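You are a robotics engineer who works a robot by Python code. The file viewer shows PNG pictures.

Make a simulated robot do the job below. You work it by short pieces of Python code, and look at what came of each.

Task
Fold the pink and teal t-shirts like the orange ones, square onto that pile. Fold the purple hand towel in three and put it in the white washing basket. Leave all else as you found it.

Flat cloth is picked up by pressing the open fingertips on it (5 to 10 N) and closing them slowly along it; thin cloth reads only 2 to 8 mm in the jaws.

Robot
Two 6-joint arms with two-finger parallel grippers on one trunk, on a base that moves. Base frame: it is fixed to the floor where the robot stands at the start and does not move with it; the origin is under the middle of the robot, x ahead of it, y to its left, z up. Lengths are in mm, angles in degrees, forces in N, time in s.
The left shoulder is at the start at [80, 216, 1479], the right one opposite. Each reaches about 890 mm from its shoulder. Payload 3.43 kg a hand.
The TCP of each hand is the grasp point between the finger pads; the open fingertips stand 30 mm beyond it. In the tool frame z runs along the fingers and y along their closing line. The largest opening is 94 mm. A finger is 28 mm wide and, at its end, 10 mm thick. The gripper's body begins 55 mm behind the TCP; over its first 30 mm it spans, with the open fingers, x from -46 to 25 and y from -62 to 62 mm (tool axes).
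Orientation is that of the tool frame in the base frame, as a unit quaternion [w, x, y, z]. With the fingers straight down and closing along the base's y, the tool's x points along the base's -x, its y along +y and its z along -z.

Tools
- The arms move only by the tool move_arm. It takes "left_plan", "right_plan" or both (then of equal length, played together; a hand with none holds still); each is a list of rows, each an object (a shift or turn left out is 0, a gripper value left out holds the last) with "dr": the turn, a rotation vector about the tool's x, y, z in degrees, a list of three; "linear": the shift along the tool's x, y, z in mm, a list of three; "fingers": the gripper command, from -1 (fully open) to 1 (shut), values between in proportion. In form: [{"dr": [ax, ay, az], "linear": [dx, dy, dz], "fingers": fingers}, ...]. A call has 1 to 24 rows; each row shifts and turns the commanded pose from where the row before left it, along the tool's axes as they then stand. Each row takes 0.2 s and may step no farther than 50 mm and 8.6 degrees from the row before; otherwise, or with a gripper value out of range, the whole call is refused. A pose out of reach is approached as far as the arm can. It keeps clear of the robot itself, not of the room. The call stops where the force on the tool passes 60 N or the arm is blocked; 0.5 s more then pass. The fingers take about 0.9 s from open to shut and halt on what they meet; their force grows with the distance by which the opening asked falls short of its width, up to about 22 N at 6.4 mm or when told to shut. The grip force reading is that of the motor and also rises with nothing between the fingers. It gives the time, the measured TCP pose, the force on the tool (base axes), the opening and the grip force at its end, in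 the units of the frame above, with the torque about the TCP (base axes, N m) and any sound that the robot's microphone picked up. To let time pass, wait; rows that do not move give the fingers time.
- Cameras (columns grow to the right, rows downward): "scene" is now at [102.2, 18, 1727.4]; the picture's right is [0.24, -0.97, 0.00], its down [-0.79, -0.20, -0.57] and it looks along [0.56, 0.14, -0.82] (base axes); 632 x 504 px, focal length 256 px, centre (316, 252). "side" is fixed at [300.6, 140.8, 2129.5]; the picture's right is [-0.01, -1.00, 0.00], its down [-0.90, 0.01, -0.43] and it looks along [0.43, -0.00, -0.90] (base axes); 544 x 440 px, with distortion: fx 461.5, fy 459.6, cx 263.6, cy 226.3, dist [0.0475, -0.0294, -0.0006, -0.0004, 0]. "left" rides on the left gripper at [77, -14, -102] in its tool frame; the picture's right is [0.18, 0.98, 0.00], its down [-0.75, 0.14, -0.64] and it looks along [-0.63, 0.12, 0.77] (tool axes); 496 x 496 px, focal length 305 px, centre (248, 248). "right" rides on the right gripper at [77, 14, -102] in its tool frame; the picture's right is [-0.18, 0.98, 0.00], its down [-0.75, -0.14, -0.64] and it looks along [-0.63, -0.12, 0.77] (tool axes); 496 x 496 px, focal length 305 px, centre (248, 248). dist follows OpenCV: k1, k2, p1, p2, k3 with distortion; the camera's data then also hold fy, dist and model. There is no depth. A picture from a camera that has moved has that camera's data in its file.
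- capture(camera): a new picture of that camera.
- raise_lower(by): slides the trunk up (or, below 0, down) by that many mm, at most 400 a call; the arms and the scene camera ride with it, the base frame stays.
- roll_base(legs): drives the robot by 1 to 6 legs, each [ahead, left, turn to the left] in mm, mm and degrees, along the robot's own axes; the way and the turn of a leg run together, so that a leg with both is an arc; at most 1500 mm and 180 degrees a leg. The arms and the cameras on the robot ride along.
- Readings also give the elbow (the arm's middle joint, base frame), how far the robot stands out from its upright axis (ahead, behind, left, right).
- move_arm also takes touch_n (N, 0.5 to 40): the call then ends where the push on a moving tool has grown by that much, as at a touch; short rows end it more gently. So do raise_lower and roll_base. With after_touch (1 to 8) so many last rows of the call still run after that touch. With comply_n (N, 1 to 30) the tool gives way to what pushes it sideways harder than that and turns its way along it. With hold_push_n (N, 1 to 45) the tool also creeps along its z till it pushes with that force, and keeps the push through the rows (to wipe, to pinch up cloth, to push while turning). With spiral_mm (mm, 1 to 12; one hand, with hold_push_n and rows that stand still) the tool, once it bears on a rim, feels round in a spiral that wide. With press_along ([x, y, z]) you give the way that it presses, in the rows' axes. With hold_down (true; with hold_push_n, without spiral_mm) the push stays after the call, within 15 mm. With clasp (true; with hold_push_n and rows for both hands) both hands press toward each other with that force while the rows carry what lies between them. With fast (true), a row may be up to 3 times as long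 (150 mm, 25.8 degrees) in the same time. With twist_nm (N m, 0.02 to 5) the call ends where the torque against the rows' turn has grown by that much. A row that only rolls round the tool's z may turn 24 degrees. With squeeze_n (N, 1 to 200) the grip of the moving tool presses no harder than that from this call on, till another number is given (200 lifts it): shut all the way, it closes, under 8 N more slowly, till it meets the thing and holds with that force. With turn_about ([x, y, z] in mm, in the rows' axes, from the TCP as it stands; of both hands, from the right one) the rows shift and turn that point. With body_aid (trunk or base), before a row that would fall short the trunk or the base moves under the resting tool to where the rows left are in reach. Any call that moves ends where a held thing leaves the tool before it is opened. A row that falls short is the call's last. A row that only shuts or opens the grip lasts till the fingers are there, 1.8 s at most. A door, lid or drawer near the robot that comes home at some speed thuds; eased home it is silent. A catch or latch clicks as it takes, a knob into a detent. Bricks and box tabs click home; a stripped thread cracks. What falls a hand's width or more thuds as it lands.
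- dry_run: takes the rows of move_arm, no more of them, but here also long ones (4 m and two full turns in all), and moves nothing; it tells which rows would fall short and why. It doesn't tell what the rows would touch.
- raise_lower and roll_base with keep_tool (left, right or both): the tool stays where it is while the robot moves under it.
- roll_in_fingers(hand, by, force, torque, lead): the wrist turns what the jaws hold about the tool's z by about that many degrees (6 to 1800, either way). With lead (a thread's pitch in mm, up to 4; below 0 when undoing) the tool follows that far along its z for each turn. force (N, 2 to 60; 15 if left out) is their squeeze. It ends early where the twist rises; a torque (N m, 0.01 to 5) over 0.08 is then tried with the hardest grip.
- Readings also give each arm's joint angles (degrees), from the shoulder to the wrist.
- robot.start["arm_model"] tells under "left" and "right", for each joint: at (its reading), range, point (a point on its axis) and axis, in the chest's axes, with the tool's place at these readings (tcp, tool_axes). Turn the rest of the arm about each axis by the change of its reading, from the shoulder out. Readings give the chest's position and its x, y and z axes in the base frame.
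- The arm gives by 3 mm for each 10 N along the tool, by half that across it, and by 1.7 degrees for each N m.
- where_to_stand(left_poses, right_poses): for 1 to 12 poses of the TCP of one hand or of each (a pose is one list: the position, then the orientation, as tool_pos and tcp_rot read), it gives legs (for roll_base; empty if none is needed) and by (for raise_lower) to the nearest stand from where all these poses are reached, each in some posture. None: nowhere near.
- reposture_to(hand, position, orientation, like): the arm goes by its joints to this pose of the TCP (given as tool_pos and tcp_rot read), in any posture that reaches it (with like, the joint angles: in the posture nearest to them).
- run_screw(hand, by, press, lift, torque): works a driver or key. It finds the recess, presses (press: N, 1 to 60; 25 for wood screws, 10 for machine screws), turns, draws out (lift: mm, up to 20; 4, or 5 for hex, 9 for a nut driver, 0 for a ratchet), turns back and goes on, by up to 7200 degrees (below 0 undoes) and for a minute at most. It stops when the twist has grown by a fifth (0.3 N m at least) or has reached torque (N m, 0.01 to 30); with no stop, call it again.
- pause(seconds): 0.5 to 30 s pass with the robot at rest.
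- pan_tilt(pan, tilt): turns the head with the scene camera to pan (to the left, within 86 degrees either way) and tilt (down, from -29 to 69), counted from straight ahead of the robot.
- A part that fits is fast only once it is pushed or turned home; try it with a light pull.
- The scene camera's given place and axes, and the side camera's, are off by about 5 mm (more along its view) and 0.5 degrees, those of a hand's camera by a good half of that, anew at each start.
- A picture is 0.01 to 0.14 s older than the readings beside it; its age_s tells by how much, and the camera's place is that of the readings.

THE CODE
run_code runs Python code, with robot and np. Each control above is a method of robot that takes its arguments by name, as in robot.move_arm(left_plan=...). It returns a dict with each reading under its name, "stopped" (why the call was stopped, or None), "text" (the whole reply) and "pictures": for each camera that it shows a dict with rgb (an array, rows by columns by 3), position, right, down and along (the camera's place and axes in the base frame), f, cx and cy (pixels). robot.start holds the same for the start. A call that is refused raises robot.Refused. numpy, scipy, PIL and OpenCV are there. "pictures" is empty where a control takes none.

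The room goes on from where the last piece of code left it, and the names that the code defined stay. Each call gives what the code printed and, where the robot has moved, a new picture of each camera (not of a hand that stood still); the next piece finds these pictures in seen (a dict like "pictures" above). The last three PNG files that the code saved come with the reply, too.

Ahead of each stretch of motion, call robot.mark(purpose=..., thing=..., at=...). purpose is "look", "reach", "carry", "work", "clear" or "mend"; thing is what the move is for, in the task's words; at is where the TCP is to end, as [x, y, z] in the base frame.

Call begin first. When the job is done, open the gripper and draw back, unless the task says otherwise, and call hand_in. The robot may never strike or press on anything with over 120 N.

Request:
begin()

```text
The code runs in /workdir/runs/start0.
time_s: 0.0
left_tool_pos: [548.3, 281.6, 999.6]
left_tcp_rot: [0.0, 0.0, 1.0, 0.0]
left_wrist_force: [0.0, 0.0, 0.0]
left_torque: [0.0, 0.0, 0.0]
left_grip_width: 94.1
left_grasp_force: 0.0
left_joint angles: [8.0, 19.8, 0.0, 86.6, 0.0, -106.5, -8.0]
left_elbow: [236.0, 238.0, 1150.0]
right_tool_pos: [370.0, -123.4, 999.7]
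right_tcp_rot: [0.001, 0.0, 1.0, -0.001]
right_wrist_force: [0.0, 0.0, 0.0]
right_torque: [0.0, 0.0, 0.0]
right_grip_width: 94.1
right_grasp_force: 0.0
right_joint angles: [-17.7, -6.3, 0.0, 119.4, -0.1, -113.0, 17.7]
right_elbow: [77.0, -216.0, 1114.0]
trunk travel left (down, up): [-810.0, 30.0]
robot x, y, heading: [0.8, 1.5, -0.2]
stands out: [600.0, 330.0, 340.0, 300.0]
chest position: [0.3, 0.0, 1478.6]
chest axes: [[1.0, 0.0, -0.0002], [0.0, 1.0, 0.0], [0.0002, 0.0, 1.0]]
head pan, tilt: [14.0, 55.0]
at 0 s; pictures: scene, right, left, side
```

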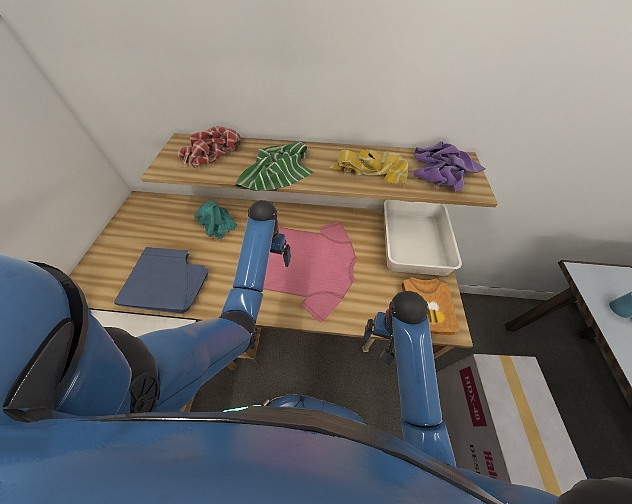

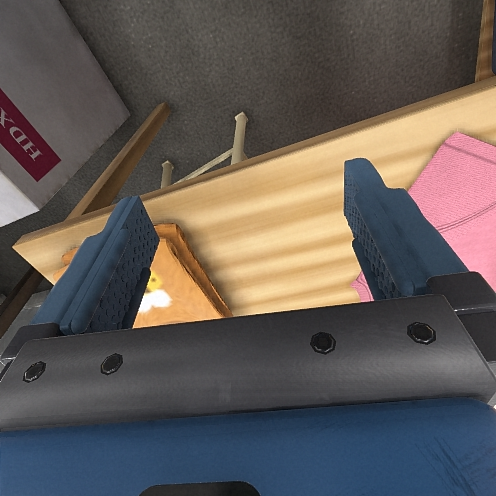

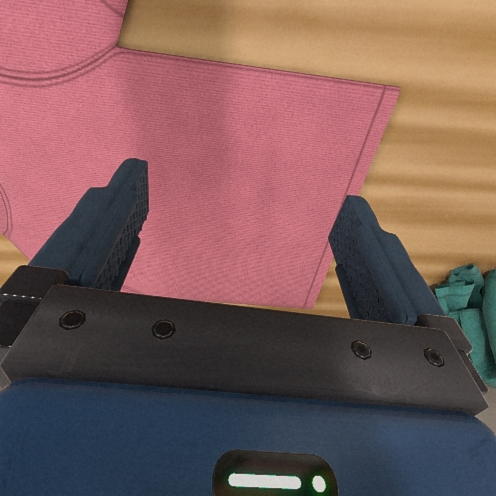

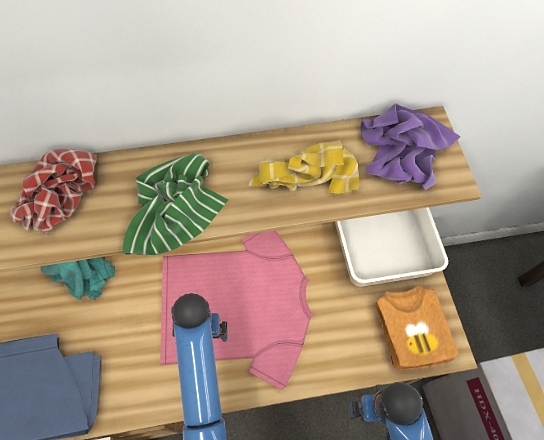

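```python
import numpy as np, cv2
from PIL import Image
S=robot.start
print(S.keys())
for k,v in S['pictures'].items():
    print(k,{a:(b if a!='rgb' else b.shape) for a,b in v.items()})
print(S['arm_model'])
def up(img,box,s,name):
    x0,y0,x1,y1=box
    im=Image.fromarray(img[y0:y1,x0:x1]).resize(((x1-x0)*s,(y1-y0)*s),Image.BICUBIC)
    im.save(name)
up(S['pictures']['scene']['rgb'],(60,100,520,370),3,'a.png')
up(S['pictures']['side']['rgb'],(0,80,544,440),3,'b.png')
up(S['pictures']['side']['rgb'],(320,190,500,400),6,'c.png')
```

```text
dict_keys(['stopped', 'text', 'time_s', 'left_tool_pos', 'left_tcp_rot', 'left_wrist_force', 'left_torque', 'left_grip_width', 'left_grasp_force', 'left_joint angles', 'left_elbow', 'right_tool_pos', 'right_tcp_rot', 'right_wrist_force', 'right_torque', 'right_grip_width', 'right_grasp_force', 'right_joint angles', 'right_elbow', 'trunk travel left (down, up)', 'robot x, y, heading', 'stands out', 'chest position', 'chest axes', 'head pan, tilt', 'pictures', 'arm_model'])
scene {'position': array([ 102.2,   18. , 1727.4]), 'right': array([ 0.2425, -0.9701,  0.    ]), 'down': array([-0.7947, -0.1986, -0.5736]), 'along': array([ 0.5564,  0.1391, -0.8192]), 'f': 256.2, 'cx': 316.0, 'cy': 252.0, 'age_s': 0.084, 'rgb': (504, 632, 3)}
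right {'position': array([ 292.7, -108.6, 1101.9]), 'right': array([ 0.1849,  0.9827, -0.0013]), 'down': array([ 0.7527, -0.1408,  0.6431]), 'along': array([ 0.6319, -0.1199, -0.7657]), 'f': 305.4, 'cx': 248.0, 'cy': 248.0, 'age_s': 0.073, 'rgb': (496, 496, 3)}
left {'position': array([ 471.5,  266.9, 1100.1]), 'right': array([-1.837e-01,  9.829e-01, -2.000e-04]), 'down': array([0.7542, 0.141 , 0.6413]), 'along': array([ 0.6305,  0.1177, -0.7672]), 'f': 305.4, 'cx': 248.0, 'cy': 248.0, 'age_s': 0.076, 'rgb': (496, 496, 3)}
side {'position': array([ 300.6,  140.8, 2129.5]), 'right': array([-0.0108, -0.9999,  0.    ]), 'down': array([-0.902 ,  0.0097, -0.4316]), 'along': array([ 0.4315, -0.0047, -0.9021]), 'f': 461.5, 'cx': 263.6, 'cy': 226.3, 'fy': 459.6, 'dist': array([ 0.0475, -0.0294, -0.0006, -0.0004,  0.    ]), 'model': 'radial', 'age_s': 0.094, 'rgb': (440, 544, 3)}
{'left': {'at': [8.01, 19.84, 0.0, 86.63, -0.01, -106.49, -7.99], 'range': [[-107.0, 107.0], [-66.0, 124.0], [0.0, 0.0], [2.0, 147.0], [-164.0, 164.0], [-115.0, 115.0], [-172.0, 172.0]], 'point': [[79.7, 215.6, 102.1], [79.7, 215.6, 0.2], [116.3, 220.7, -102.0], [236.0, 237.6, -328.1], [342.9, 252.6, -334.8], [548.0, 281.5, -273.5], [548.0, 281.5, -343.5]], 'axis': [[-0.0002, 0.0, 1.0], [0.1393, -0.9902, 0.0], [0.0, 0.0, 0.0], [0.1393, -0.9902, 0.0], [-0.9496, -0.1336, -0.2836], [0.1394, -0.9902, -0.0002], [0.0002, -0.0002, 1.0]], 'slides': [False, False, False, False, False, False, False], 'tcp': [547.9, 281.5, -478.5], 'tool_axes': [[-1.0, -0.0003, 0.0002], [-0.0003, 1.0, 0.0002], [-0.0002, 0.0002, -1.0]]}, 'right': {'at': [-17.7, -6.27, 0.0, 119.35, -0.09, -113.0, 17.68], 'range': [[-107.0, 107.0], [-66.0, 124.0], [0.0, 0.0], [2.0, 147.0], [-164.0, 164.0], [-115.0, 115.0], [-172.0, 172.0]], 'point': [[79.7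, -215.7, 102.1], [79.7, -215.7, 0.2], [68.4, -219.3, -107.9], [77.1, -216.5, -364.1], [180.0, -183.7, -358.3], [369.2, -123.3, -273.6], [369.4, -123.3, -343.6]], 'axis': [[0.0002, 0.0, -1.0], [0.304, -0.9527, 0.0], [0.0, 0.0, 0.0], [0.304, -0.9527, 0.0], [0.8763, 0.2797, 0.3922], [0.3034, -0.9528, 0.0015], [0.0021, -0.0009, -1.0]], 'slides': [False, False, False, False, False, False, False], 'tcp': [369.6, -123.5, -478.6], 'tool_axes': [[-1.0, 0.0003, -0.0021], [0.0003, 1.0, -0.0009], [0.0021, -0.0009, -1.0]]}}
at 0 s; pictures: a.png, b.png, c.png
```

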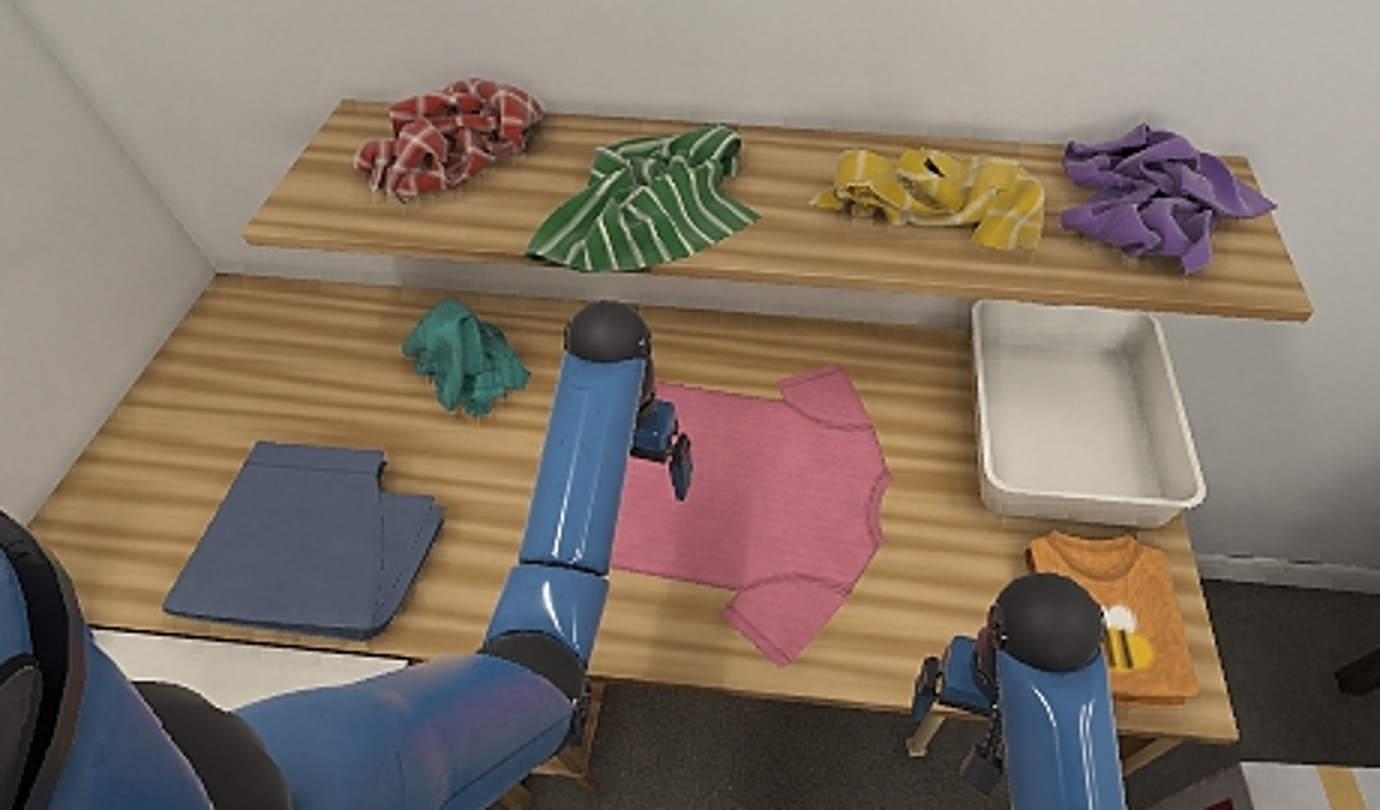

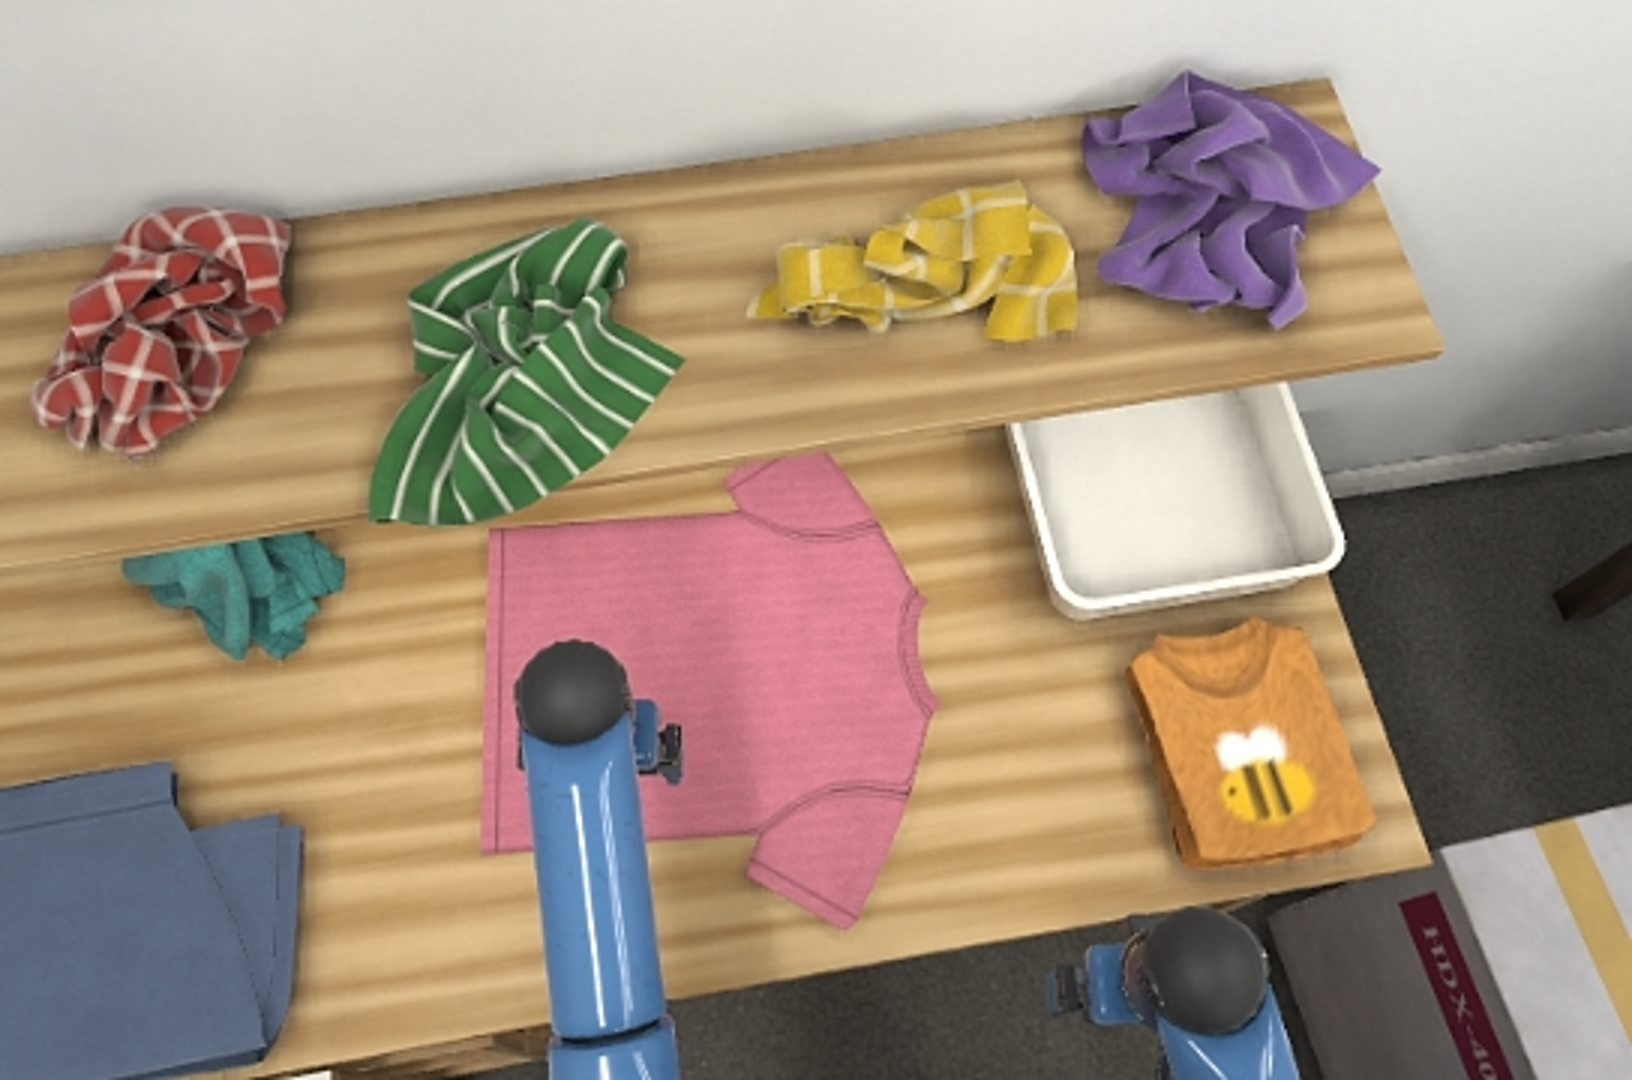

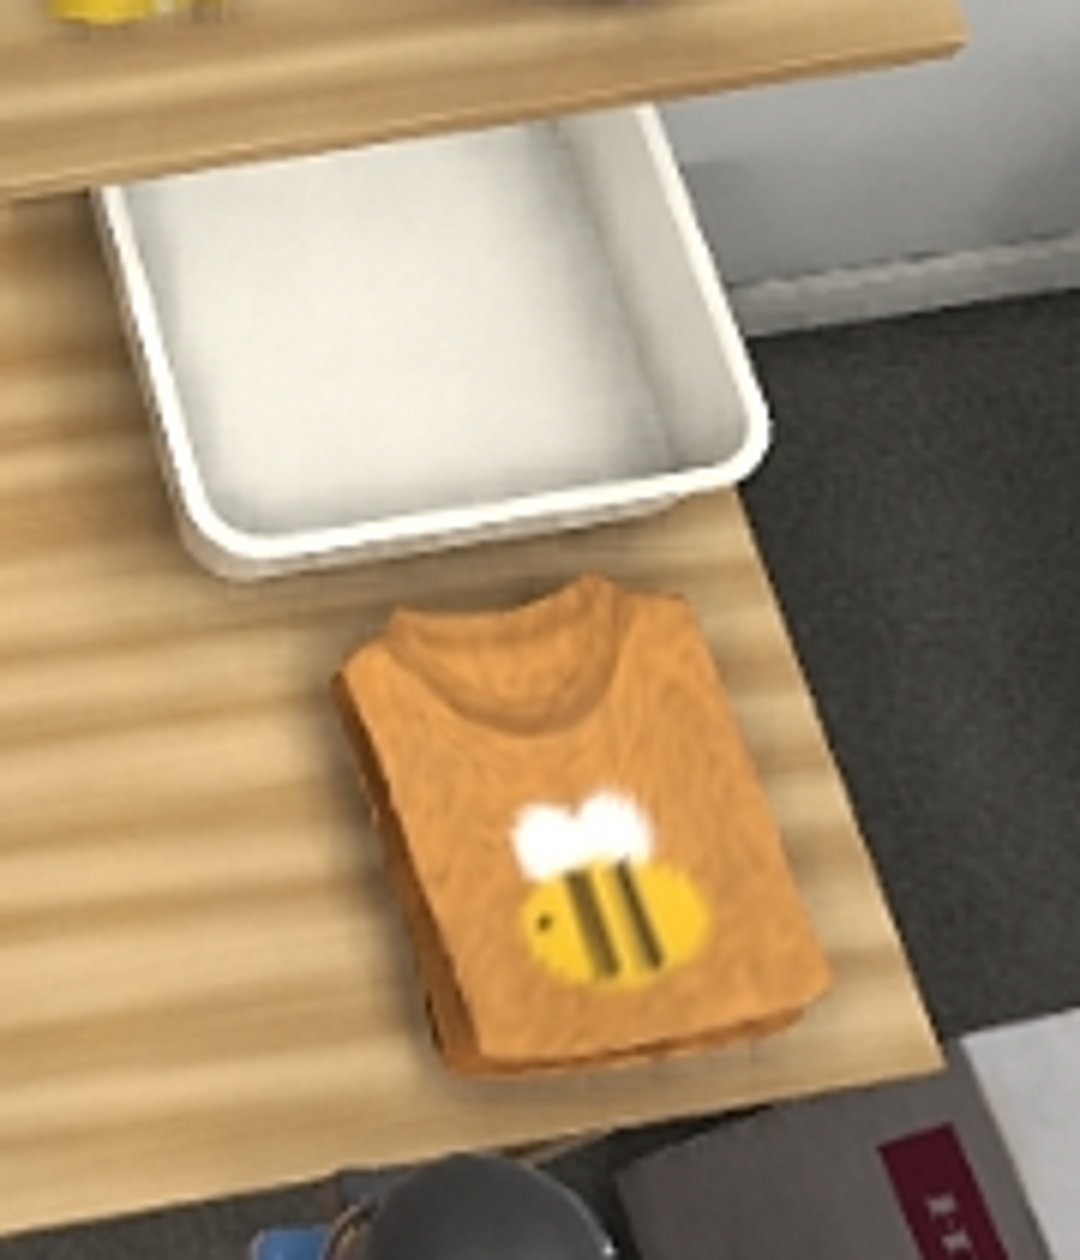

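```python
from scipy.spatial.transform import Rotation as Rot
def ray(c,u,v):
    if 'dist' in c and c.get('dist') is not None:
        K=np.array([[c['f'],0,c['cx']],[0,c['fy'],c['cy']],[0,0,1]])
        x,y=cv2.undistortPoints(np.array([[[u,v]]],float),K,np.array(c['dist'],float))[0,0]
    else:
        x,y=(u-c['cx'])/c['f'],(v-c['cy'])/c['f']
    d=np.array(c['along'])+x*np.array(c['right'])+y*np.array(c['down'])
    return np.array(c['position'],float),d/np.linalg.norm(d)
def onz(c,u,v,z):
    o,d=ray(c,u,v); return o+d*(z-o[2])/d[2]
def proj(c,P):
    P=np.atleast_2d(np.array(P,float))-np.array(c['position'])
    X=P@np.array(c['right']);Y=P@np.array(c['down']);Z=P@np.array(c['along'])
    x=X/Z;y=Y/Z
    if 'dist' in c and c.get('dist') is not None:
        k1,k2,p1,p2,k3=c['dist'];r2=x*x+y*y;k=1+k1*r2+k2*r2*r2+k3*r2**3
        xd=x*k+2*p1*x*y+p2*(r2+2*x*x);yd=y*k+p1*(r2+2*y*y)+2*p2*x*y
        return np.stack([c['f']*xd+c['cx'],c['fy']*yd+c['cy']],1)
    return np.stack([c['f']*x+c['cx'],c['f']*y+c['cy']],1)
def tri(*obs):
    A=np.zeros((3,3));b=np.zeros(3);R=[]
    for c,u,v in obs:
        o,d=ray(c,u,v);M=np.eye(3)-np.outer(d,d);A+=M;b+=M@o;R.append((o,M))
    p=np.linalg.solve(A,b)
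    return p.round(1),[round(float(np.linalg.norm(M@(p-o))),1) for o,M in R]
P0=S['pictures']; sc,sd,L0,R0=P0['scene'],P0['side'],P0['left'],P0['right']
A=lambda x,y:(sc,60+(x+.5)/3-.5,100+(y+.5)/3-.5)
B=lambda x,y:(sd,(x+.5)/3-.5,80+(y+.5)/3-.5)
print('table corner',tri(A(1238,741),B(1432,863),(R0,12,246)))
print('shelf near corner',tri(A(1311,312),B(1442,349)))
print('shelf far corner',tri(A(1246,156),B(1329,79)))
print('near sleeve',tri(A(786,667),B(848,930),(R0,456,131)))
print('near sleeve2',tri(A(724,613),B(747,873)))
print('near armpit',tri(A(739,590),B(757,832),(L0,117,46)))
print('hem near',tri(B(481,854),(L0,401,87)))
print('far sleeve',tri(A(838,364),B(828,452)))
print('far sleeve2',tri(A(779,378),B(725,482)))
print('collar',tri(A(891,477),B(928,601)),tri(A(885,543),B(939,710)))
print('purple tip',tri(A(1277,205),B(1381,170)),tri(A(1187,275),B(1276,330)),tri(A(1145,124),B(1188,70)))
print('orange',tri(A(1199,692),B(1376,822)),tri(A(1160,548),B(1302,628)),tri(A(1030,547),B(1131,665)))
print('jeans',tri(A(383,450),B(171,762)),tri(A(445,507),B(302,826)))
print('green',tri(A(761,216),B(686,359)),tri(A(527,250),B(369,519)))
```

```text
table corner (array([ 489.2, -462.4,  785.3]), [11.1, 11.4, 5.2])
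shelf near corner (array([ 869.6, -419. , 1104.3]), [6.7, 6.7])
shelf far corner (array([1152.9, -372. , 1112.1]), [7.5, 7.5])
near sleeve (array([442.4,  84.2, 774.7]), [5.6, 3.6, 2.2])
near sleeve2 (array([499.8, 180.9, 750.2]), [0.5, 0.5])
near armpit (array([527.2, 166. , 785.3]), [4.8, 6.7, 3.9])
hem near (array([518.1, 436.1, 751.9]), [2.3, 2.3])
far sleeve (array([899.2, 102.4, 844. ]), [5.6, 5.6])
far sleeve2 (array([895.8, 202.6, 785.2]), [2.8, 2.8])
collar (array([767.8,  -5.4, 760.6]), [0.2, 0.2]) (array([653.9, -12.4, 759.4]), [2.0, 2.0])
purple tip (array([1046.1, -397.2, 1116.3]), [6.8, 6.8]) (array([ 883.6, -279.3, 1116.6]), [7.2, 7.2]) (array([1136.6, -229.5, 1146.8]), [5.8, 5.8])
orange (array([ 541.2, -430.3,  755.4]), [5.1, 5.1]) (array([ 731. , -384.3,  774.4]), [3.4, 3.4]) (array([ 699.4, -212.3,  756.2]), [3.7, 3.7])
jeans (array([598.1, 720.5, 815.6]), [1.4, 1.4]) (array([539.6, 596.2, 799.4]), [2.0, 2.0])
green (array([ 857.6,  219.7, 1125. ]), [2.7, 2.7]) (array([ 709.4,  457.1, 1144.5]), [2.8, 2.8])
at 0 s; pictures: none, as the robot has not moved
```

```python
from PIL import ImageDraw
def ortho(c,z,xr=(300,1200),yr=(-550,1000),s=1.0,grid=100,name=None,marks=None):
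    xs=np.arange(xr[1],xr[0],-1/s);ys=np.arange(yr[1],yr[0],-1/s)
    X,Y=np.meshgrid(xs,ys,indexing='ij')
    P=np.stack([X.ravel(),Y.ravel(),np.full(X.size,z)],1)
    uv=proj(c,P).astype(np.float32)
    Z=(P-np.array(c['position']))@np.array(c['along']); uv[Z<10]=-100
    im=cv2.remap(c['rgb'],uv[:,0].reshape(X.shape),uv[:,1].reshape(X.shape),cv2.INTER_CUBIC)
    im=Image.fromarray(im);d=ImageDraw.Draw(im,'RGBA')
    if grid:
        for x in range(int(np.ceil(xr[0]/grid))*grid,xr[1],grid):
            d.line([(0,(xr[1]-x)*s),(im.width,(xr[1]-x)*s)],fill=(0,255,255,70));d.text((2,(xr[1]-x)*s),str(x),fill=(0,0,255,255))
        for y in range(int(np.ceil(yr[0]/grid))*grid,yr[1],grid):
            d.line([((yr[1]-y)*s,0),((yr[1]-y)*s,im.height)],fill=(0,255,255,70));d.text(((yr[1]-y)*s+2,2),str(y),fill=(0,0,255,255))
    if marks is not None:
        for m in marks:
            u,v=(yr[1]-m[1])*s,(xr[1]-m[0])*s; d.ellipse([u-3,v-3,u+3,v+3],outline=(255,0,0,255))
    if name: im.save(name)
    return im
ortho(sc,762,name='a.png',yr=(-550,1200),xr=(200,1200),s=0.9);ortho(sd,762,name='b.png');ortho(L0,762,name='c.png',xr=(400,1000),yr=(-100,800),s=1.2)
```

```text
at 0 s; pictures: a.png, b.png, c.png
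```

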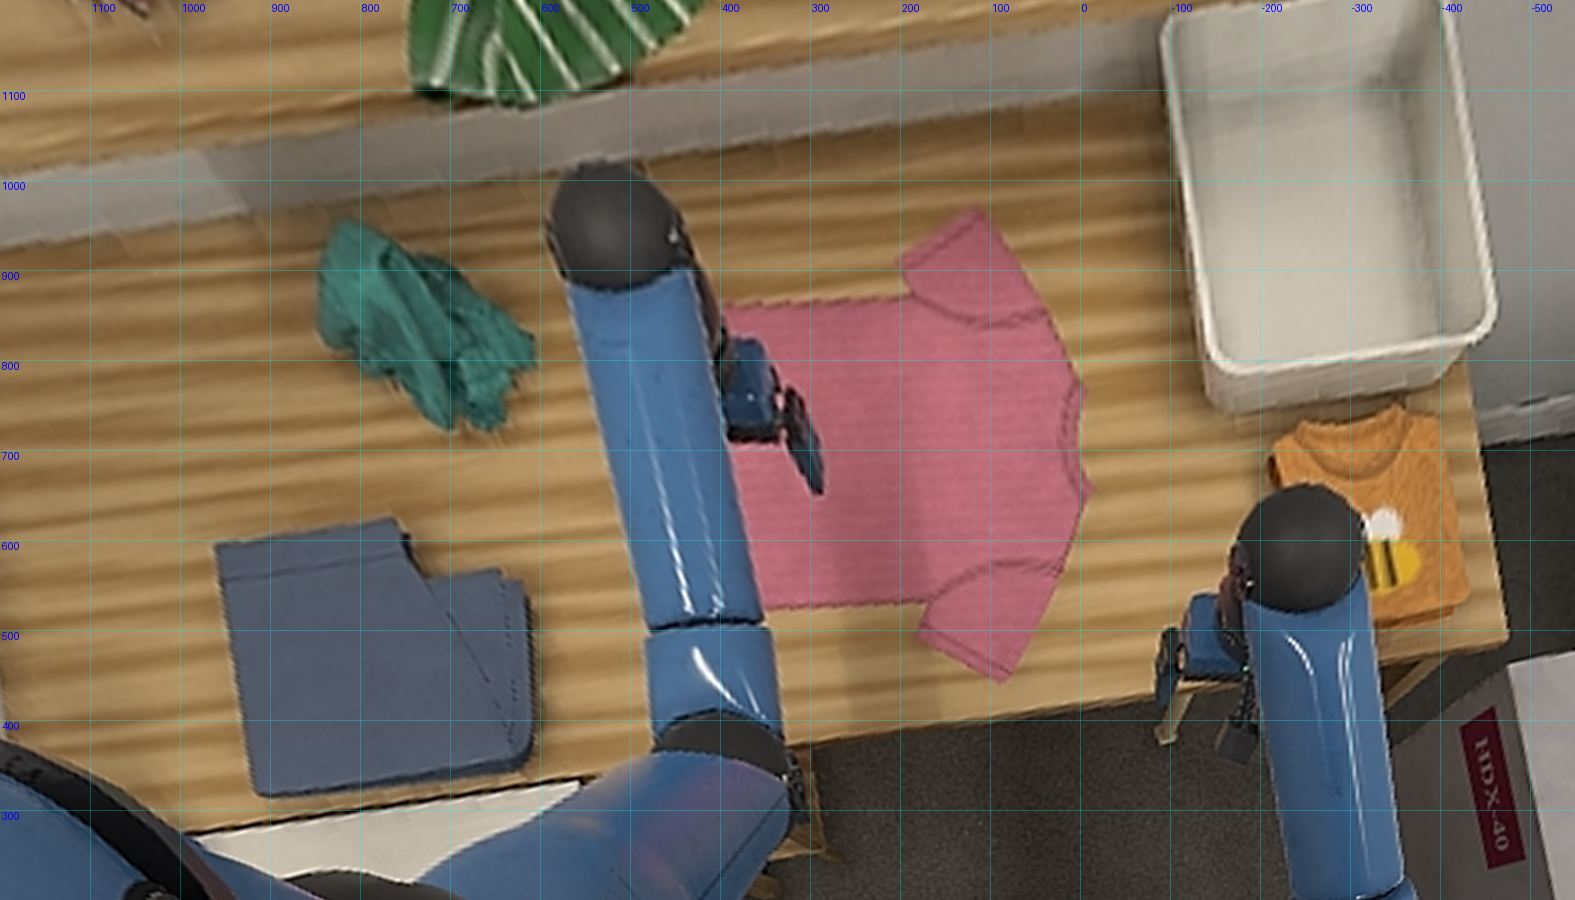

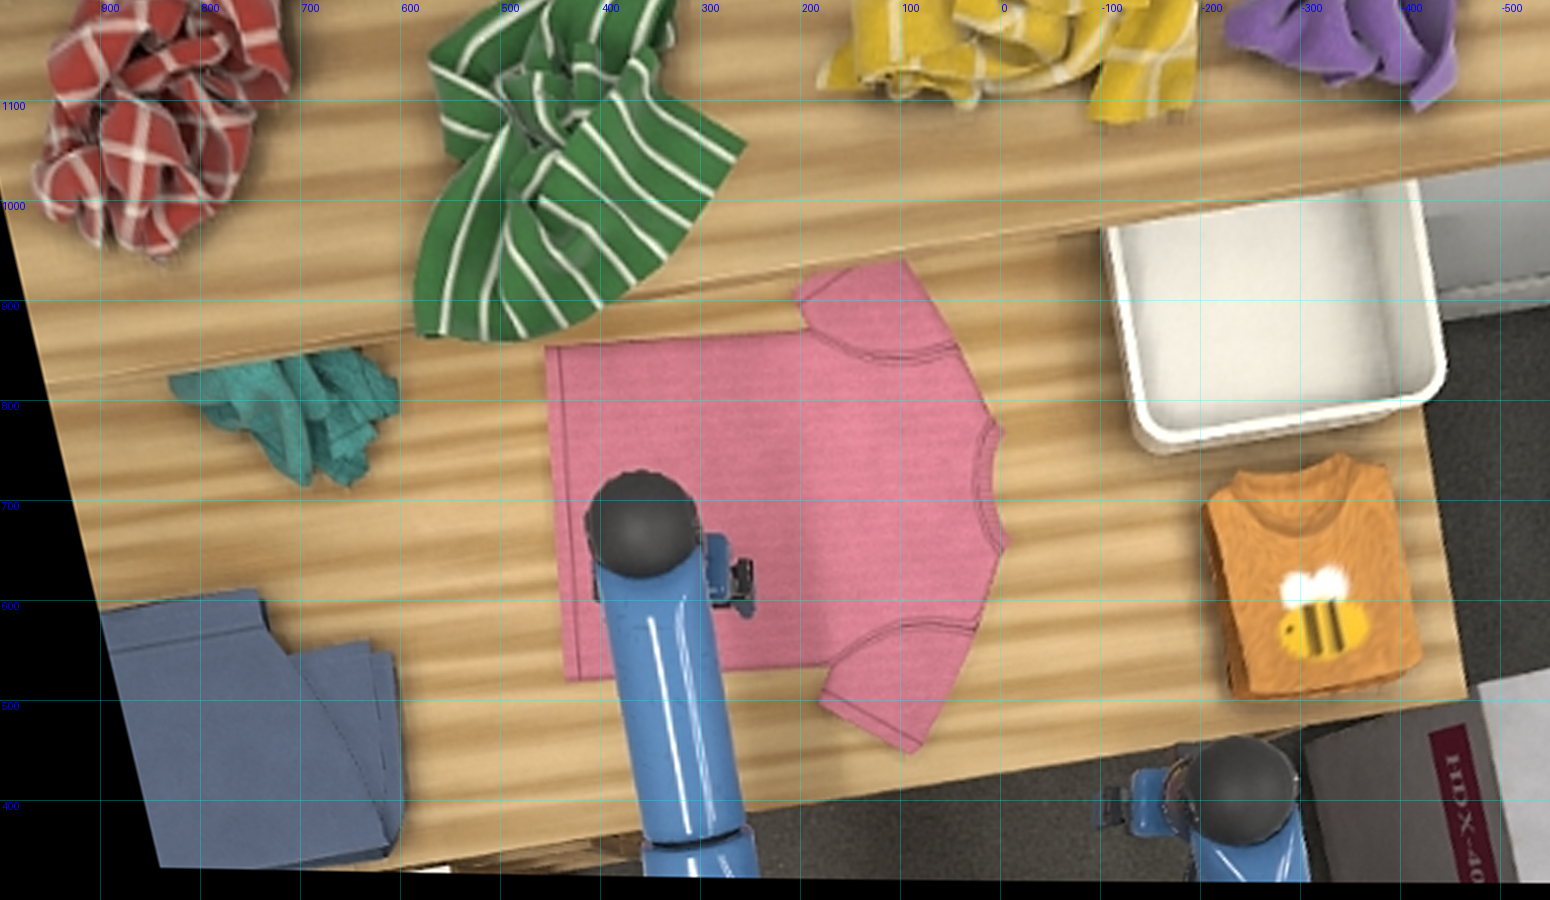

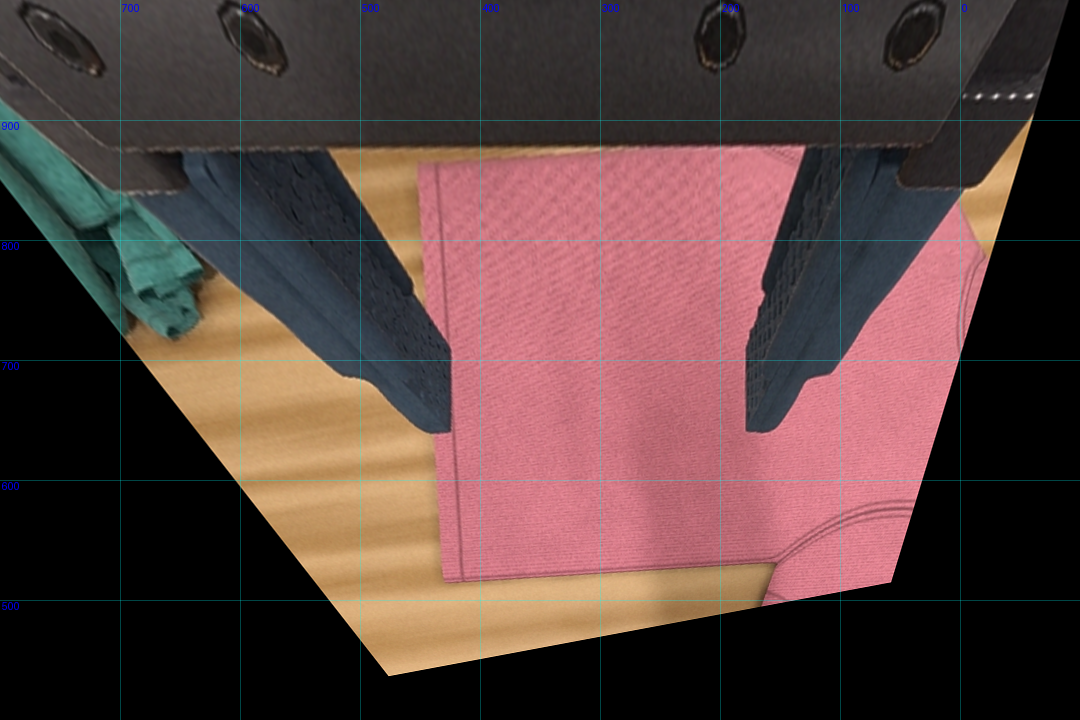

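```python
ortho(sc,0,name='a.png',yr=(-1200,1200),xr=(-200,1400),s=0.55)
up(sc['rgb'],(150,300,600,504),3,'b.png')
up(R0['rgb'],(0,0,496,340),3,'c.png')
print([m for m in dir(robot) if not m.startswith('_')])
r=robot.dry_run(left_plan=[{'linear':[-200,0,200]}]);print(r['text'])
print(robot.where_to_stand(left_poses=[[850,440,795,0,0,1,0],[520,430,795,0,0,1,0]],right_poses=[[930,130,795,0,0,1,0],[470,110,795,0,0,1,0]]))
```

```text
['Refused', 'start']
left hand would fall short: row 1 (row 1: the arm is stretched; short by 141.0 mm and 0.0 degrees; the last pose is in reach with the trunk moved by -350.0 mm; with body_aid the robot looks for a place from which the rows are in reach)
{'stopped': None, 'text': 'legs: None\nby: None', 'legs': None, 'by': None, 'pictures': {}}
at 0 s; pictures: scene, side, a.png, b.png, c.png
```

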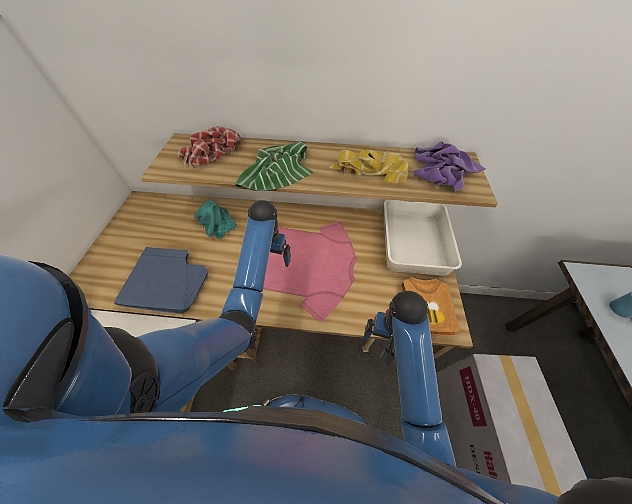

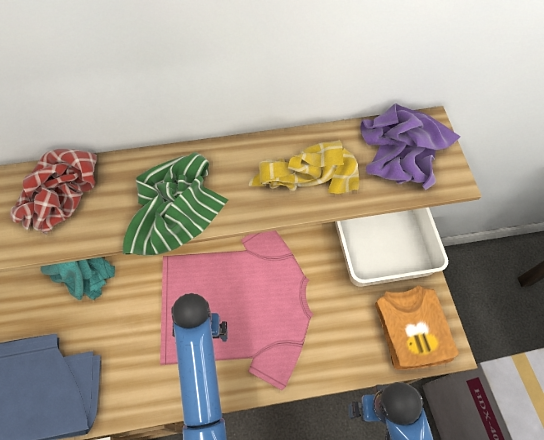

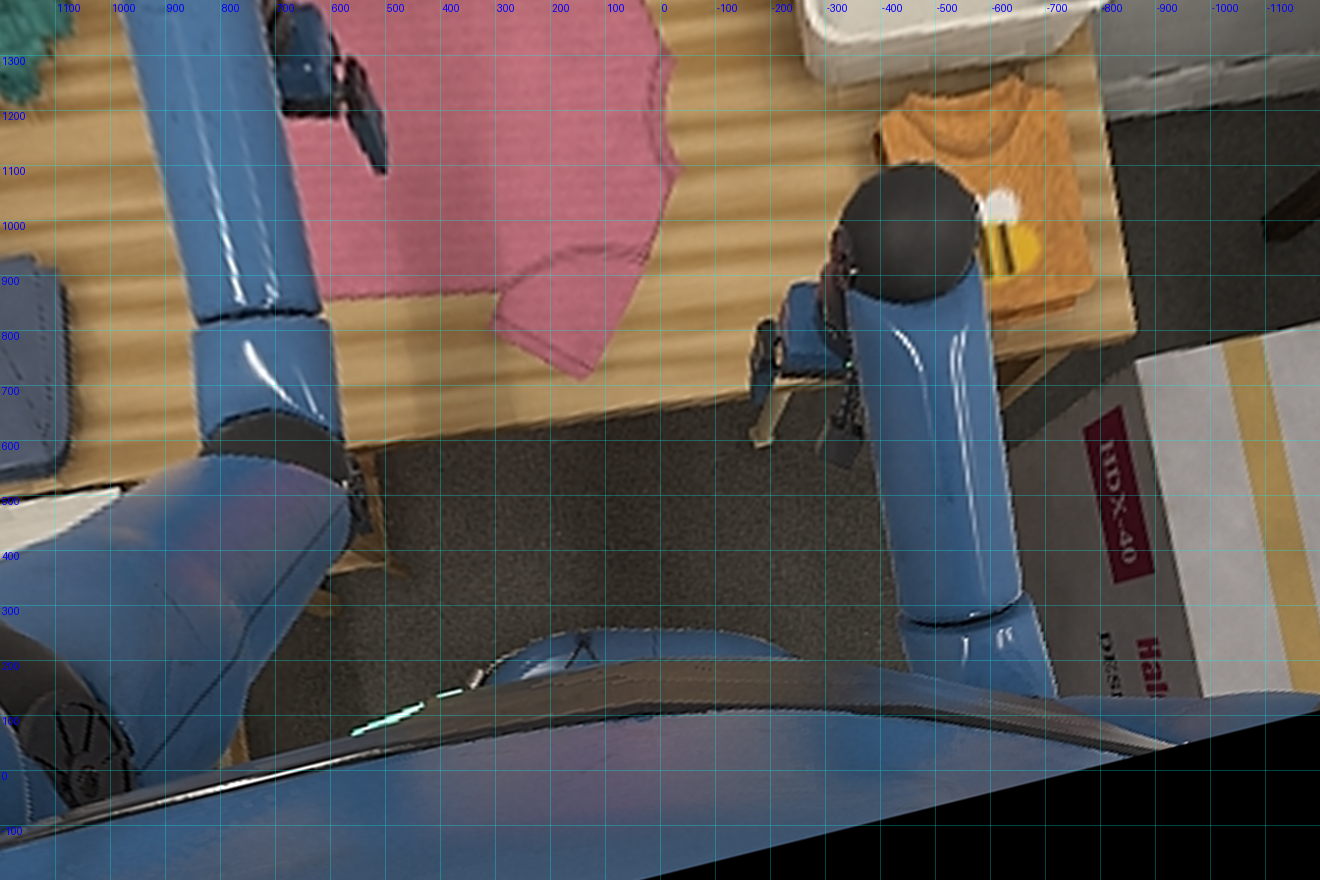

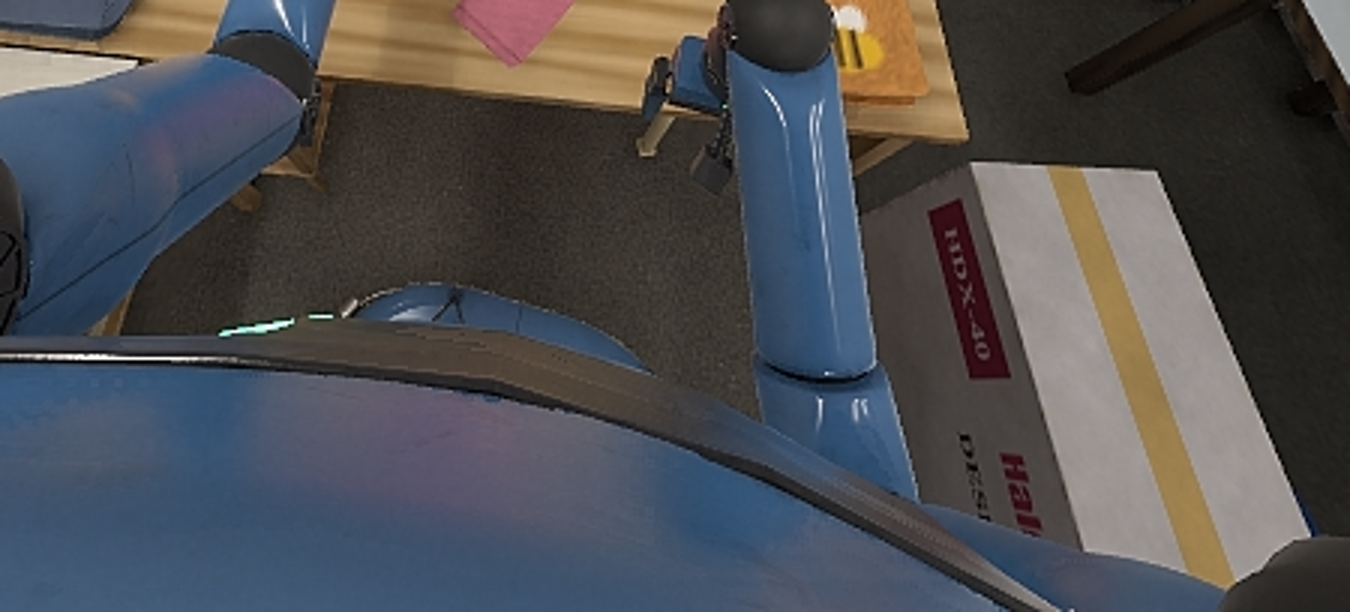

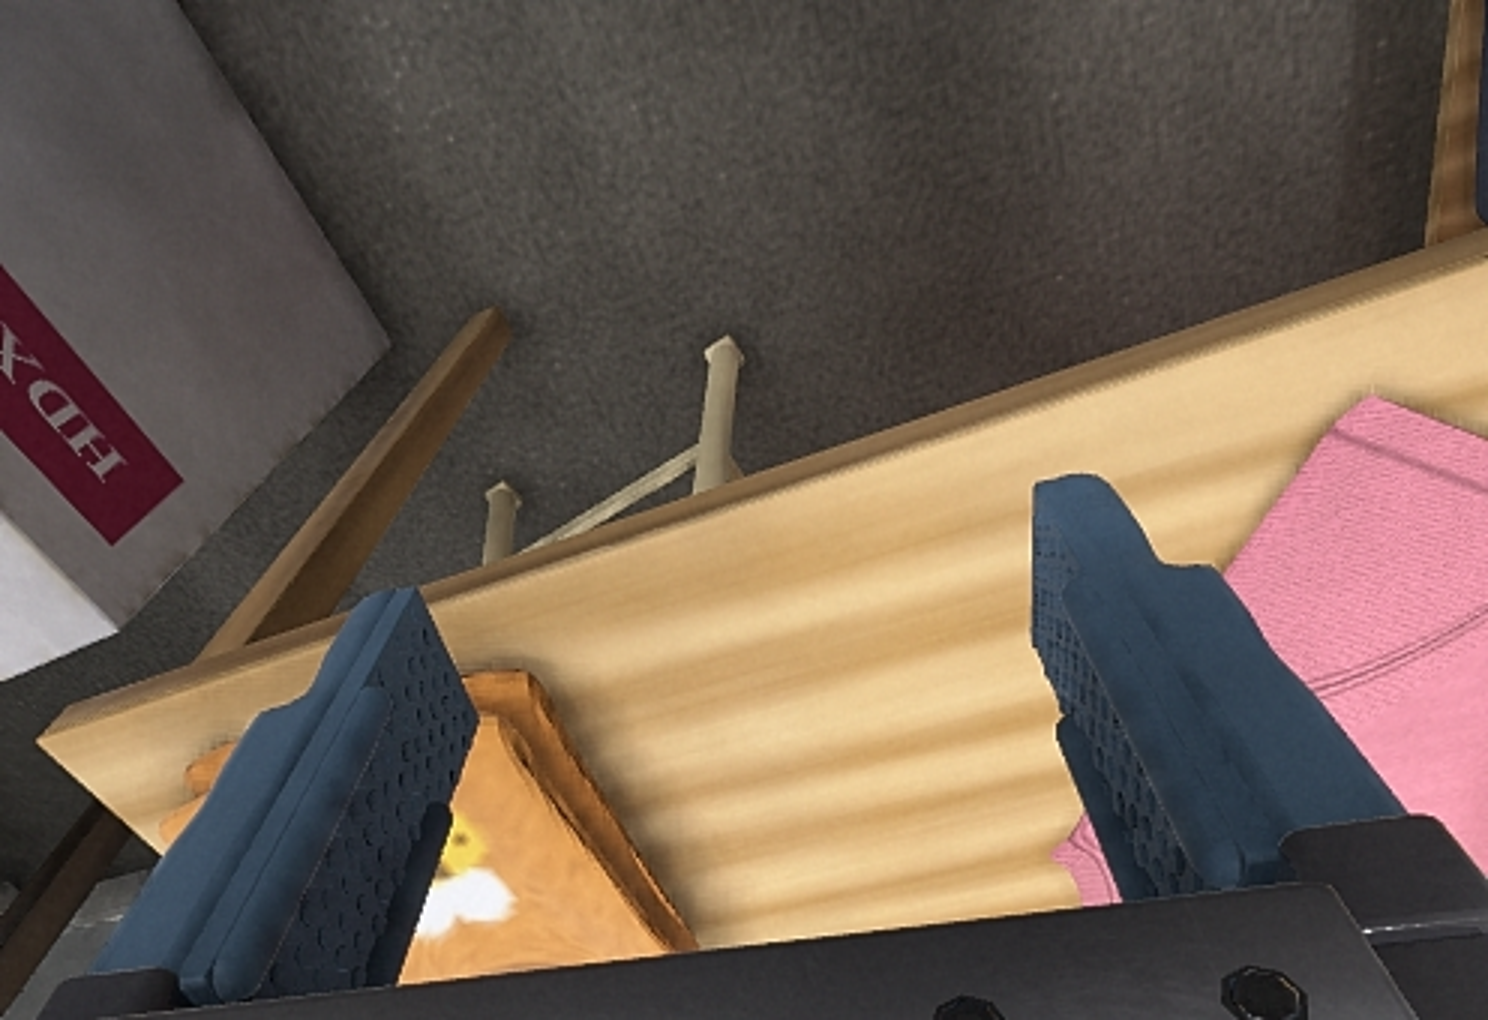

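```python
def crops(items,name,r=14,s=8,cols=6):
    W=2*r*s; rows=(len(items)+cols-1)//cols
    out=Image.new('RGB',(cols*(W+4),rows*(W+4)),'white')
    for i,(c,u,v) in enumerate(items):
        M=np.array([[1/s,0,u-r+.5/s],[0,1/s,v-r+.5/s]])
        im=Image.fromarray(cv2.warpAffine(c['rgb'],M,(W,W),flags=cv2.INTER_CUBIC|cv2.WARP_INVERSE_MAP))
        d=ImageDraw.Draw(im);d.line([(W/2-6,W/2),(W/2+6,W/2)],fill='blue');d.line([(W/2,W/2-6),(W/2,W/2+6)],fill='blue');d.text((2,2),str(i),fill='black')
        out.paste(im,((i%cols)*(W+4),(i//cols)*(W+4)))
    out.save(name)
C=lambda x,y:(R0,(x+.5)/3-.5,(y+.5)/3-.5)
obs={'tc':[A(1238,740),B(1432,863),C(36,739)],
'ns':[A(786,667),B(848,930),C(1372,395)],
'ns2':[A(724,613),B(747,873)],
'na':[A(739,590),B(757,832),(L0,117,46)],
'hn':[B(481,854),(L0,401,87)],
'hf':[B(489,529),(L0,314,307)],
'fs2':[A(779,378),B(725,482)],
'fa':[A(785,401),B(737,512)],
'c1':[A(891,477),B(928,601)],
'c2':[A(885,543),B(939,710),C(1052,852)]}
crops([o for k in obs for o in obs[k]],'a.png',r=10,s=10,cols=8)
from scipy.optimize import least_squares
def adj(c,p):
    c=dict(c);R=Rot.from_rotvec(np.radians(p[3:6]))
    c['position']=np.array(c['position'])+p[:3]
    for k in('right','down','along'): c[k]=R.apply(c[k])
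    return c
cams=[sc,sd,L0,R0];sig=[(5,.5),(5,.5),(3,.28),(3,.28)]
keys=list(obs)
def res(x):
    cs=[adj(c,x[6*i:6*i+6]) for i,c in enumerate(cams)];z=x[24];r=[]
    for i in range(4): r+=list(x[6*i:6*i+3]/sig[i][0])+list(x[6*i+3:6*i+6]/sig[i][1])
    for j,k in enumerate(keys):
        P=[x[25+2*j],x[26+2*j],z]
        for c,u,v in obs[k]:
            i=[q is c for q in cams].index(True); r+=list((proj(cs[i],P)[0]-[u,v])/0.7)
    return np.array(r)
x0=np.r_[np.zeros(24),780,np.concatenate([onz(*obs[k][0],780)[:2] for k in keys])]
s=least_squares(res,x0);print(s.x[:24].reshape(4,6).round(2),s.x[24],np.abs(s.fun[24:]).max())
for j,k in enumerate(keys):print(k,s.x[25+2*j:27+2*j].round(1))
sd_p=s.x[6:12].copy(); sc_p=s.x[:6].copy()
```

```text
[[ 3.94  0.23 -1.69 -0.37 -0.06  0.36]
 [-1.87 -1.34  2.8  -0.28  0.14 -0.22]
 [-0.73 -0.42  2.17  0.08 -0.13 -0.24]
 [-0.02  0.82 -2.57 -0.13  0.15  0.17]] 785.5699784198372 1.6276104423535085
tc [ 490.6 -467.3]
ns [437.1  79.3]
ns2 [489.5 171.4]
na [526.9 161.2]
hn [512.4 420.4]
hf [837.1 441.7]
fs2 [892.1 195.9]
fa [855.4 180.9]
c1 [754.6 -10.8]
c2 [644.2 -19.4]
at 0 s; pictures: a.png
```

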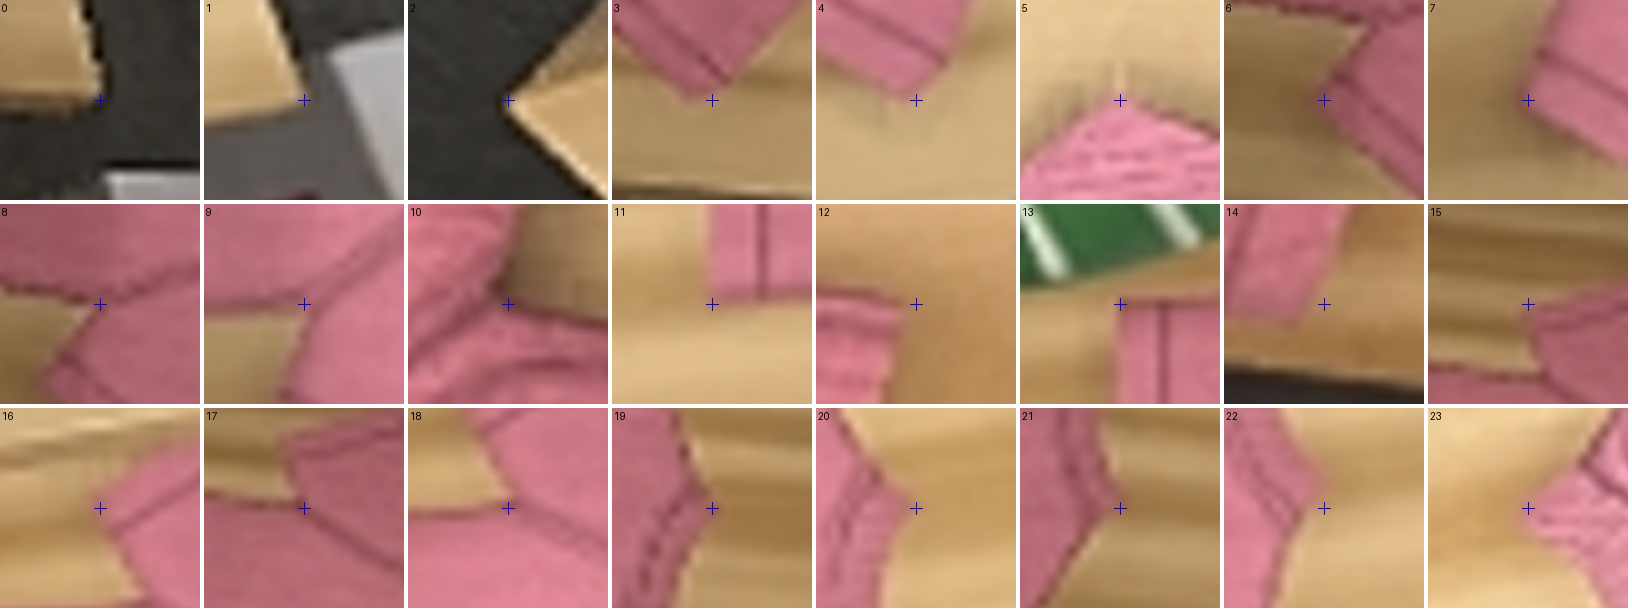

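```python
def sh(k,i,dx,dy):
    c,u,v=obs[k][i];obs[k][i]=(c,u+dx,v+dy)
sh('ns',0,-1.3,-.2);sh('ns',1,-1.3,-.3);sh('na',0,-.8,.3);sh('na',1,.3,.7);sh('hn',1,-.9,.5);sh('hf',1,-2.6,1.8);sh('fs2',0,0,1);sh('c2',1,0,-2)
s=least_squares(res,x0);print(s.x[:24].reshape(4,6).round(2),s.x[24],np.abs(s.fun[24:]).max())
sd_p=s.x[6:12].copy(); ZT=float(s.x[24])
def axes(c): return np.array([c['right'],c['down'],c['along']],float).T
# corrections kept in each camera's own frame
CORR={}
for i,n in enumerate(['scene','side','left','right']):
    M=axes(cams[i]);p=s.x[6*i:6*i+6];CORR[n]=np.r_[M.T@p[:3],M.T@p[3:]]
def fix(c,n):
    M=axes(c);return adj(c,np.r_[M@CORR[n][:3],M@CORR[n][3:]])
sdf=fix(sd,'side');scf=fix(sc,'scene')
e1=onz(sdf,*B(1432,863)[1:],ZT);e2=onz(sdf,*B(670,1000)[1:],ZT);e3=onz(sdf,*B(200,1079)[1:],ZT)
print(e1,e2,np.degrees(np.arctan2(e1[0]-e2[0],e2[1]-e1[1])))
TH=np.radians(8.6);RT=Rot.from_euler('z',TH)
T2B=lambda p:RT.apply(np.array(p,float)); B2T=lambda p:RT.inv().apply(np.array(p,float))
def tcam(c):
    c=dict(c)
    for k in('position','right','down','along'): c[k]=B2T(c[k])
    return c
def cam(n,fresh=True):
    c=robot.capture(camera=n)['pictures'][n]
    return tcam(fix(c,n))
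for j,k in enumerate(keys):print(k,B2T([*s.x[25+2*j:27+2*j],ZT]).round(1))
sdt,sct=tcam(sdf),tcam(scf)
ortho(sdt,ZT,name='a.png',xr=(380,1000),yr=(-600,450),s=1.5,grid=50)
ortho(sdt,1112,name='b.png',xr=(740,1140),yr=(-620,450),s=1.5,grid=50)
ortho(sct,1112,name='c.png',xr=(740,1140),yr=(-620,450),s=1.5,grid=50)
print(tri((sct,*A(1311,312)[1:]),(sdt,*B(1442,349)[1:])),tri((sct,*A(1311,322)[1:]),(sdt,*B(1440,357)[1:])),tri((sct,*A(1246,156)[1:]),(sdt,*B(1329,79)[1:])))
```

```text
[[ 3.72 -0.75 -1.8  -0.38 -0.15  0.35]
 [-1.52 -0.94  2.61 -0.32  0.13 -0.27]
 [-0.88 -0.1   1.1   0.05 -0.03 -0.13]
 [ 0.08  0.71 -1.39 -0.01  0.08  0.06]] 784.2069070941544 1.225708485772543
[ 492.6443453  -469.04655985  784.20690709] [382.17859899 240.21641488 784.20690709] 8.852537131612394
tc [ 415.9 -537.5  784.2]
ns [446.5  14.9 784.2]
ns2 [510.7  95.4 784.2]
na [544.6  80.7 784.2]
hn [569.2 338.8 784.2]
hf [896.3 309.2 784.2]
fs2 [911.5  59.  784.2]
fa [874.4  49.8 784.2]
c1 [ 745.8 -124.8  784.2]
c2 [ 638.7 -115.9  784.2]
(array([ 781.3, -533.7, 1128.8]), [0.7, 0.7]) (array([ 780.3, -539.4, 1115.2]), [2.2, 2.2]) (array([1062.3, -530.3, 1135. ]), [0.8, 0.8])
at 0 s; pictures: a.png, b.png, c.png
```

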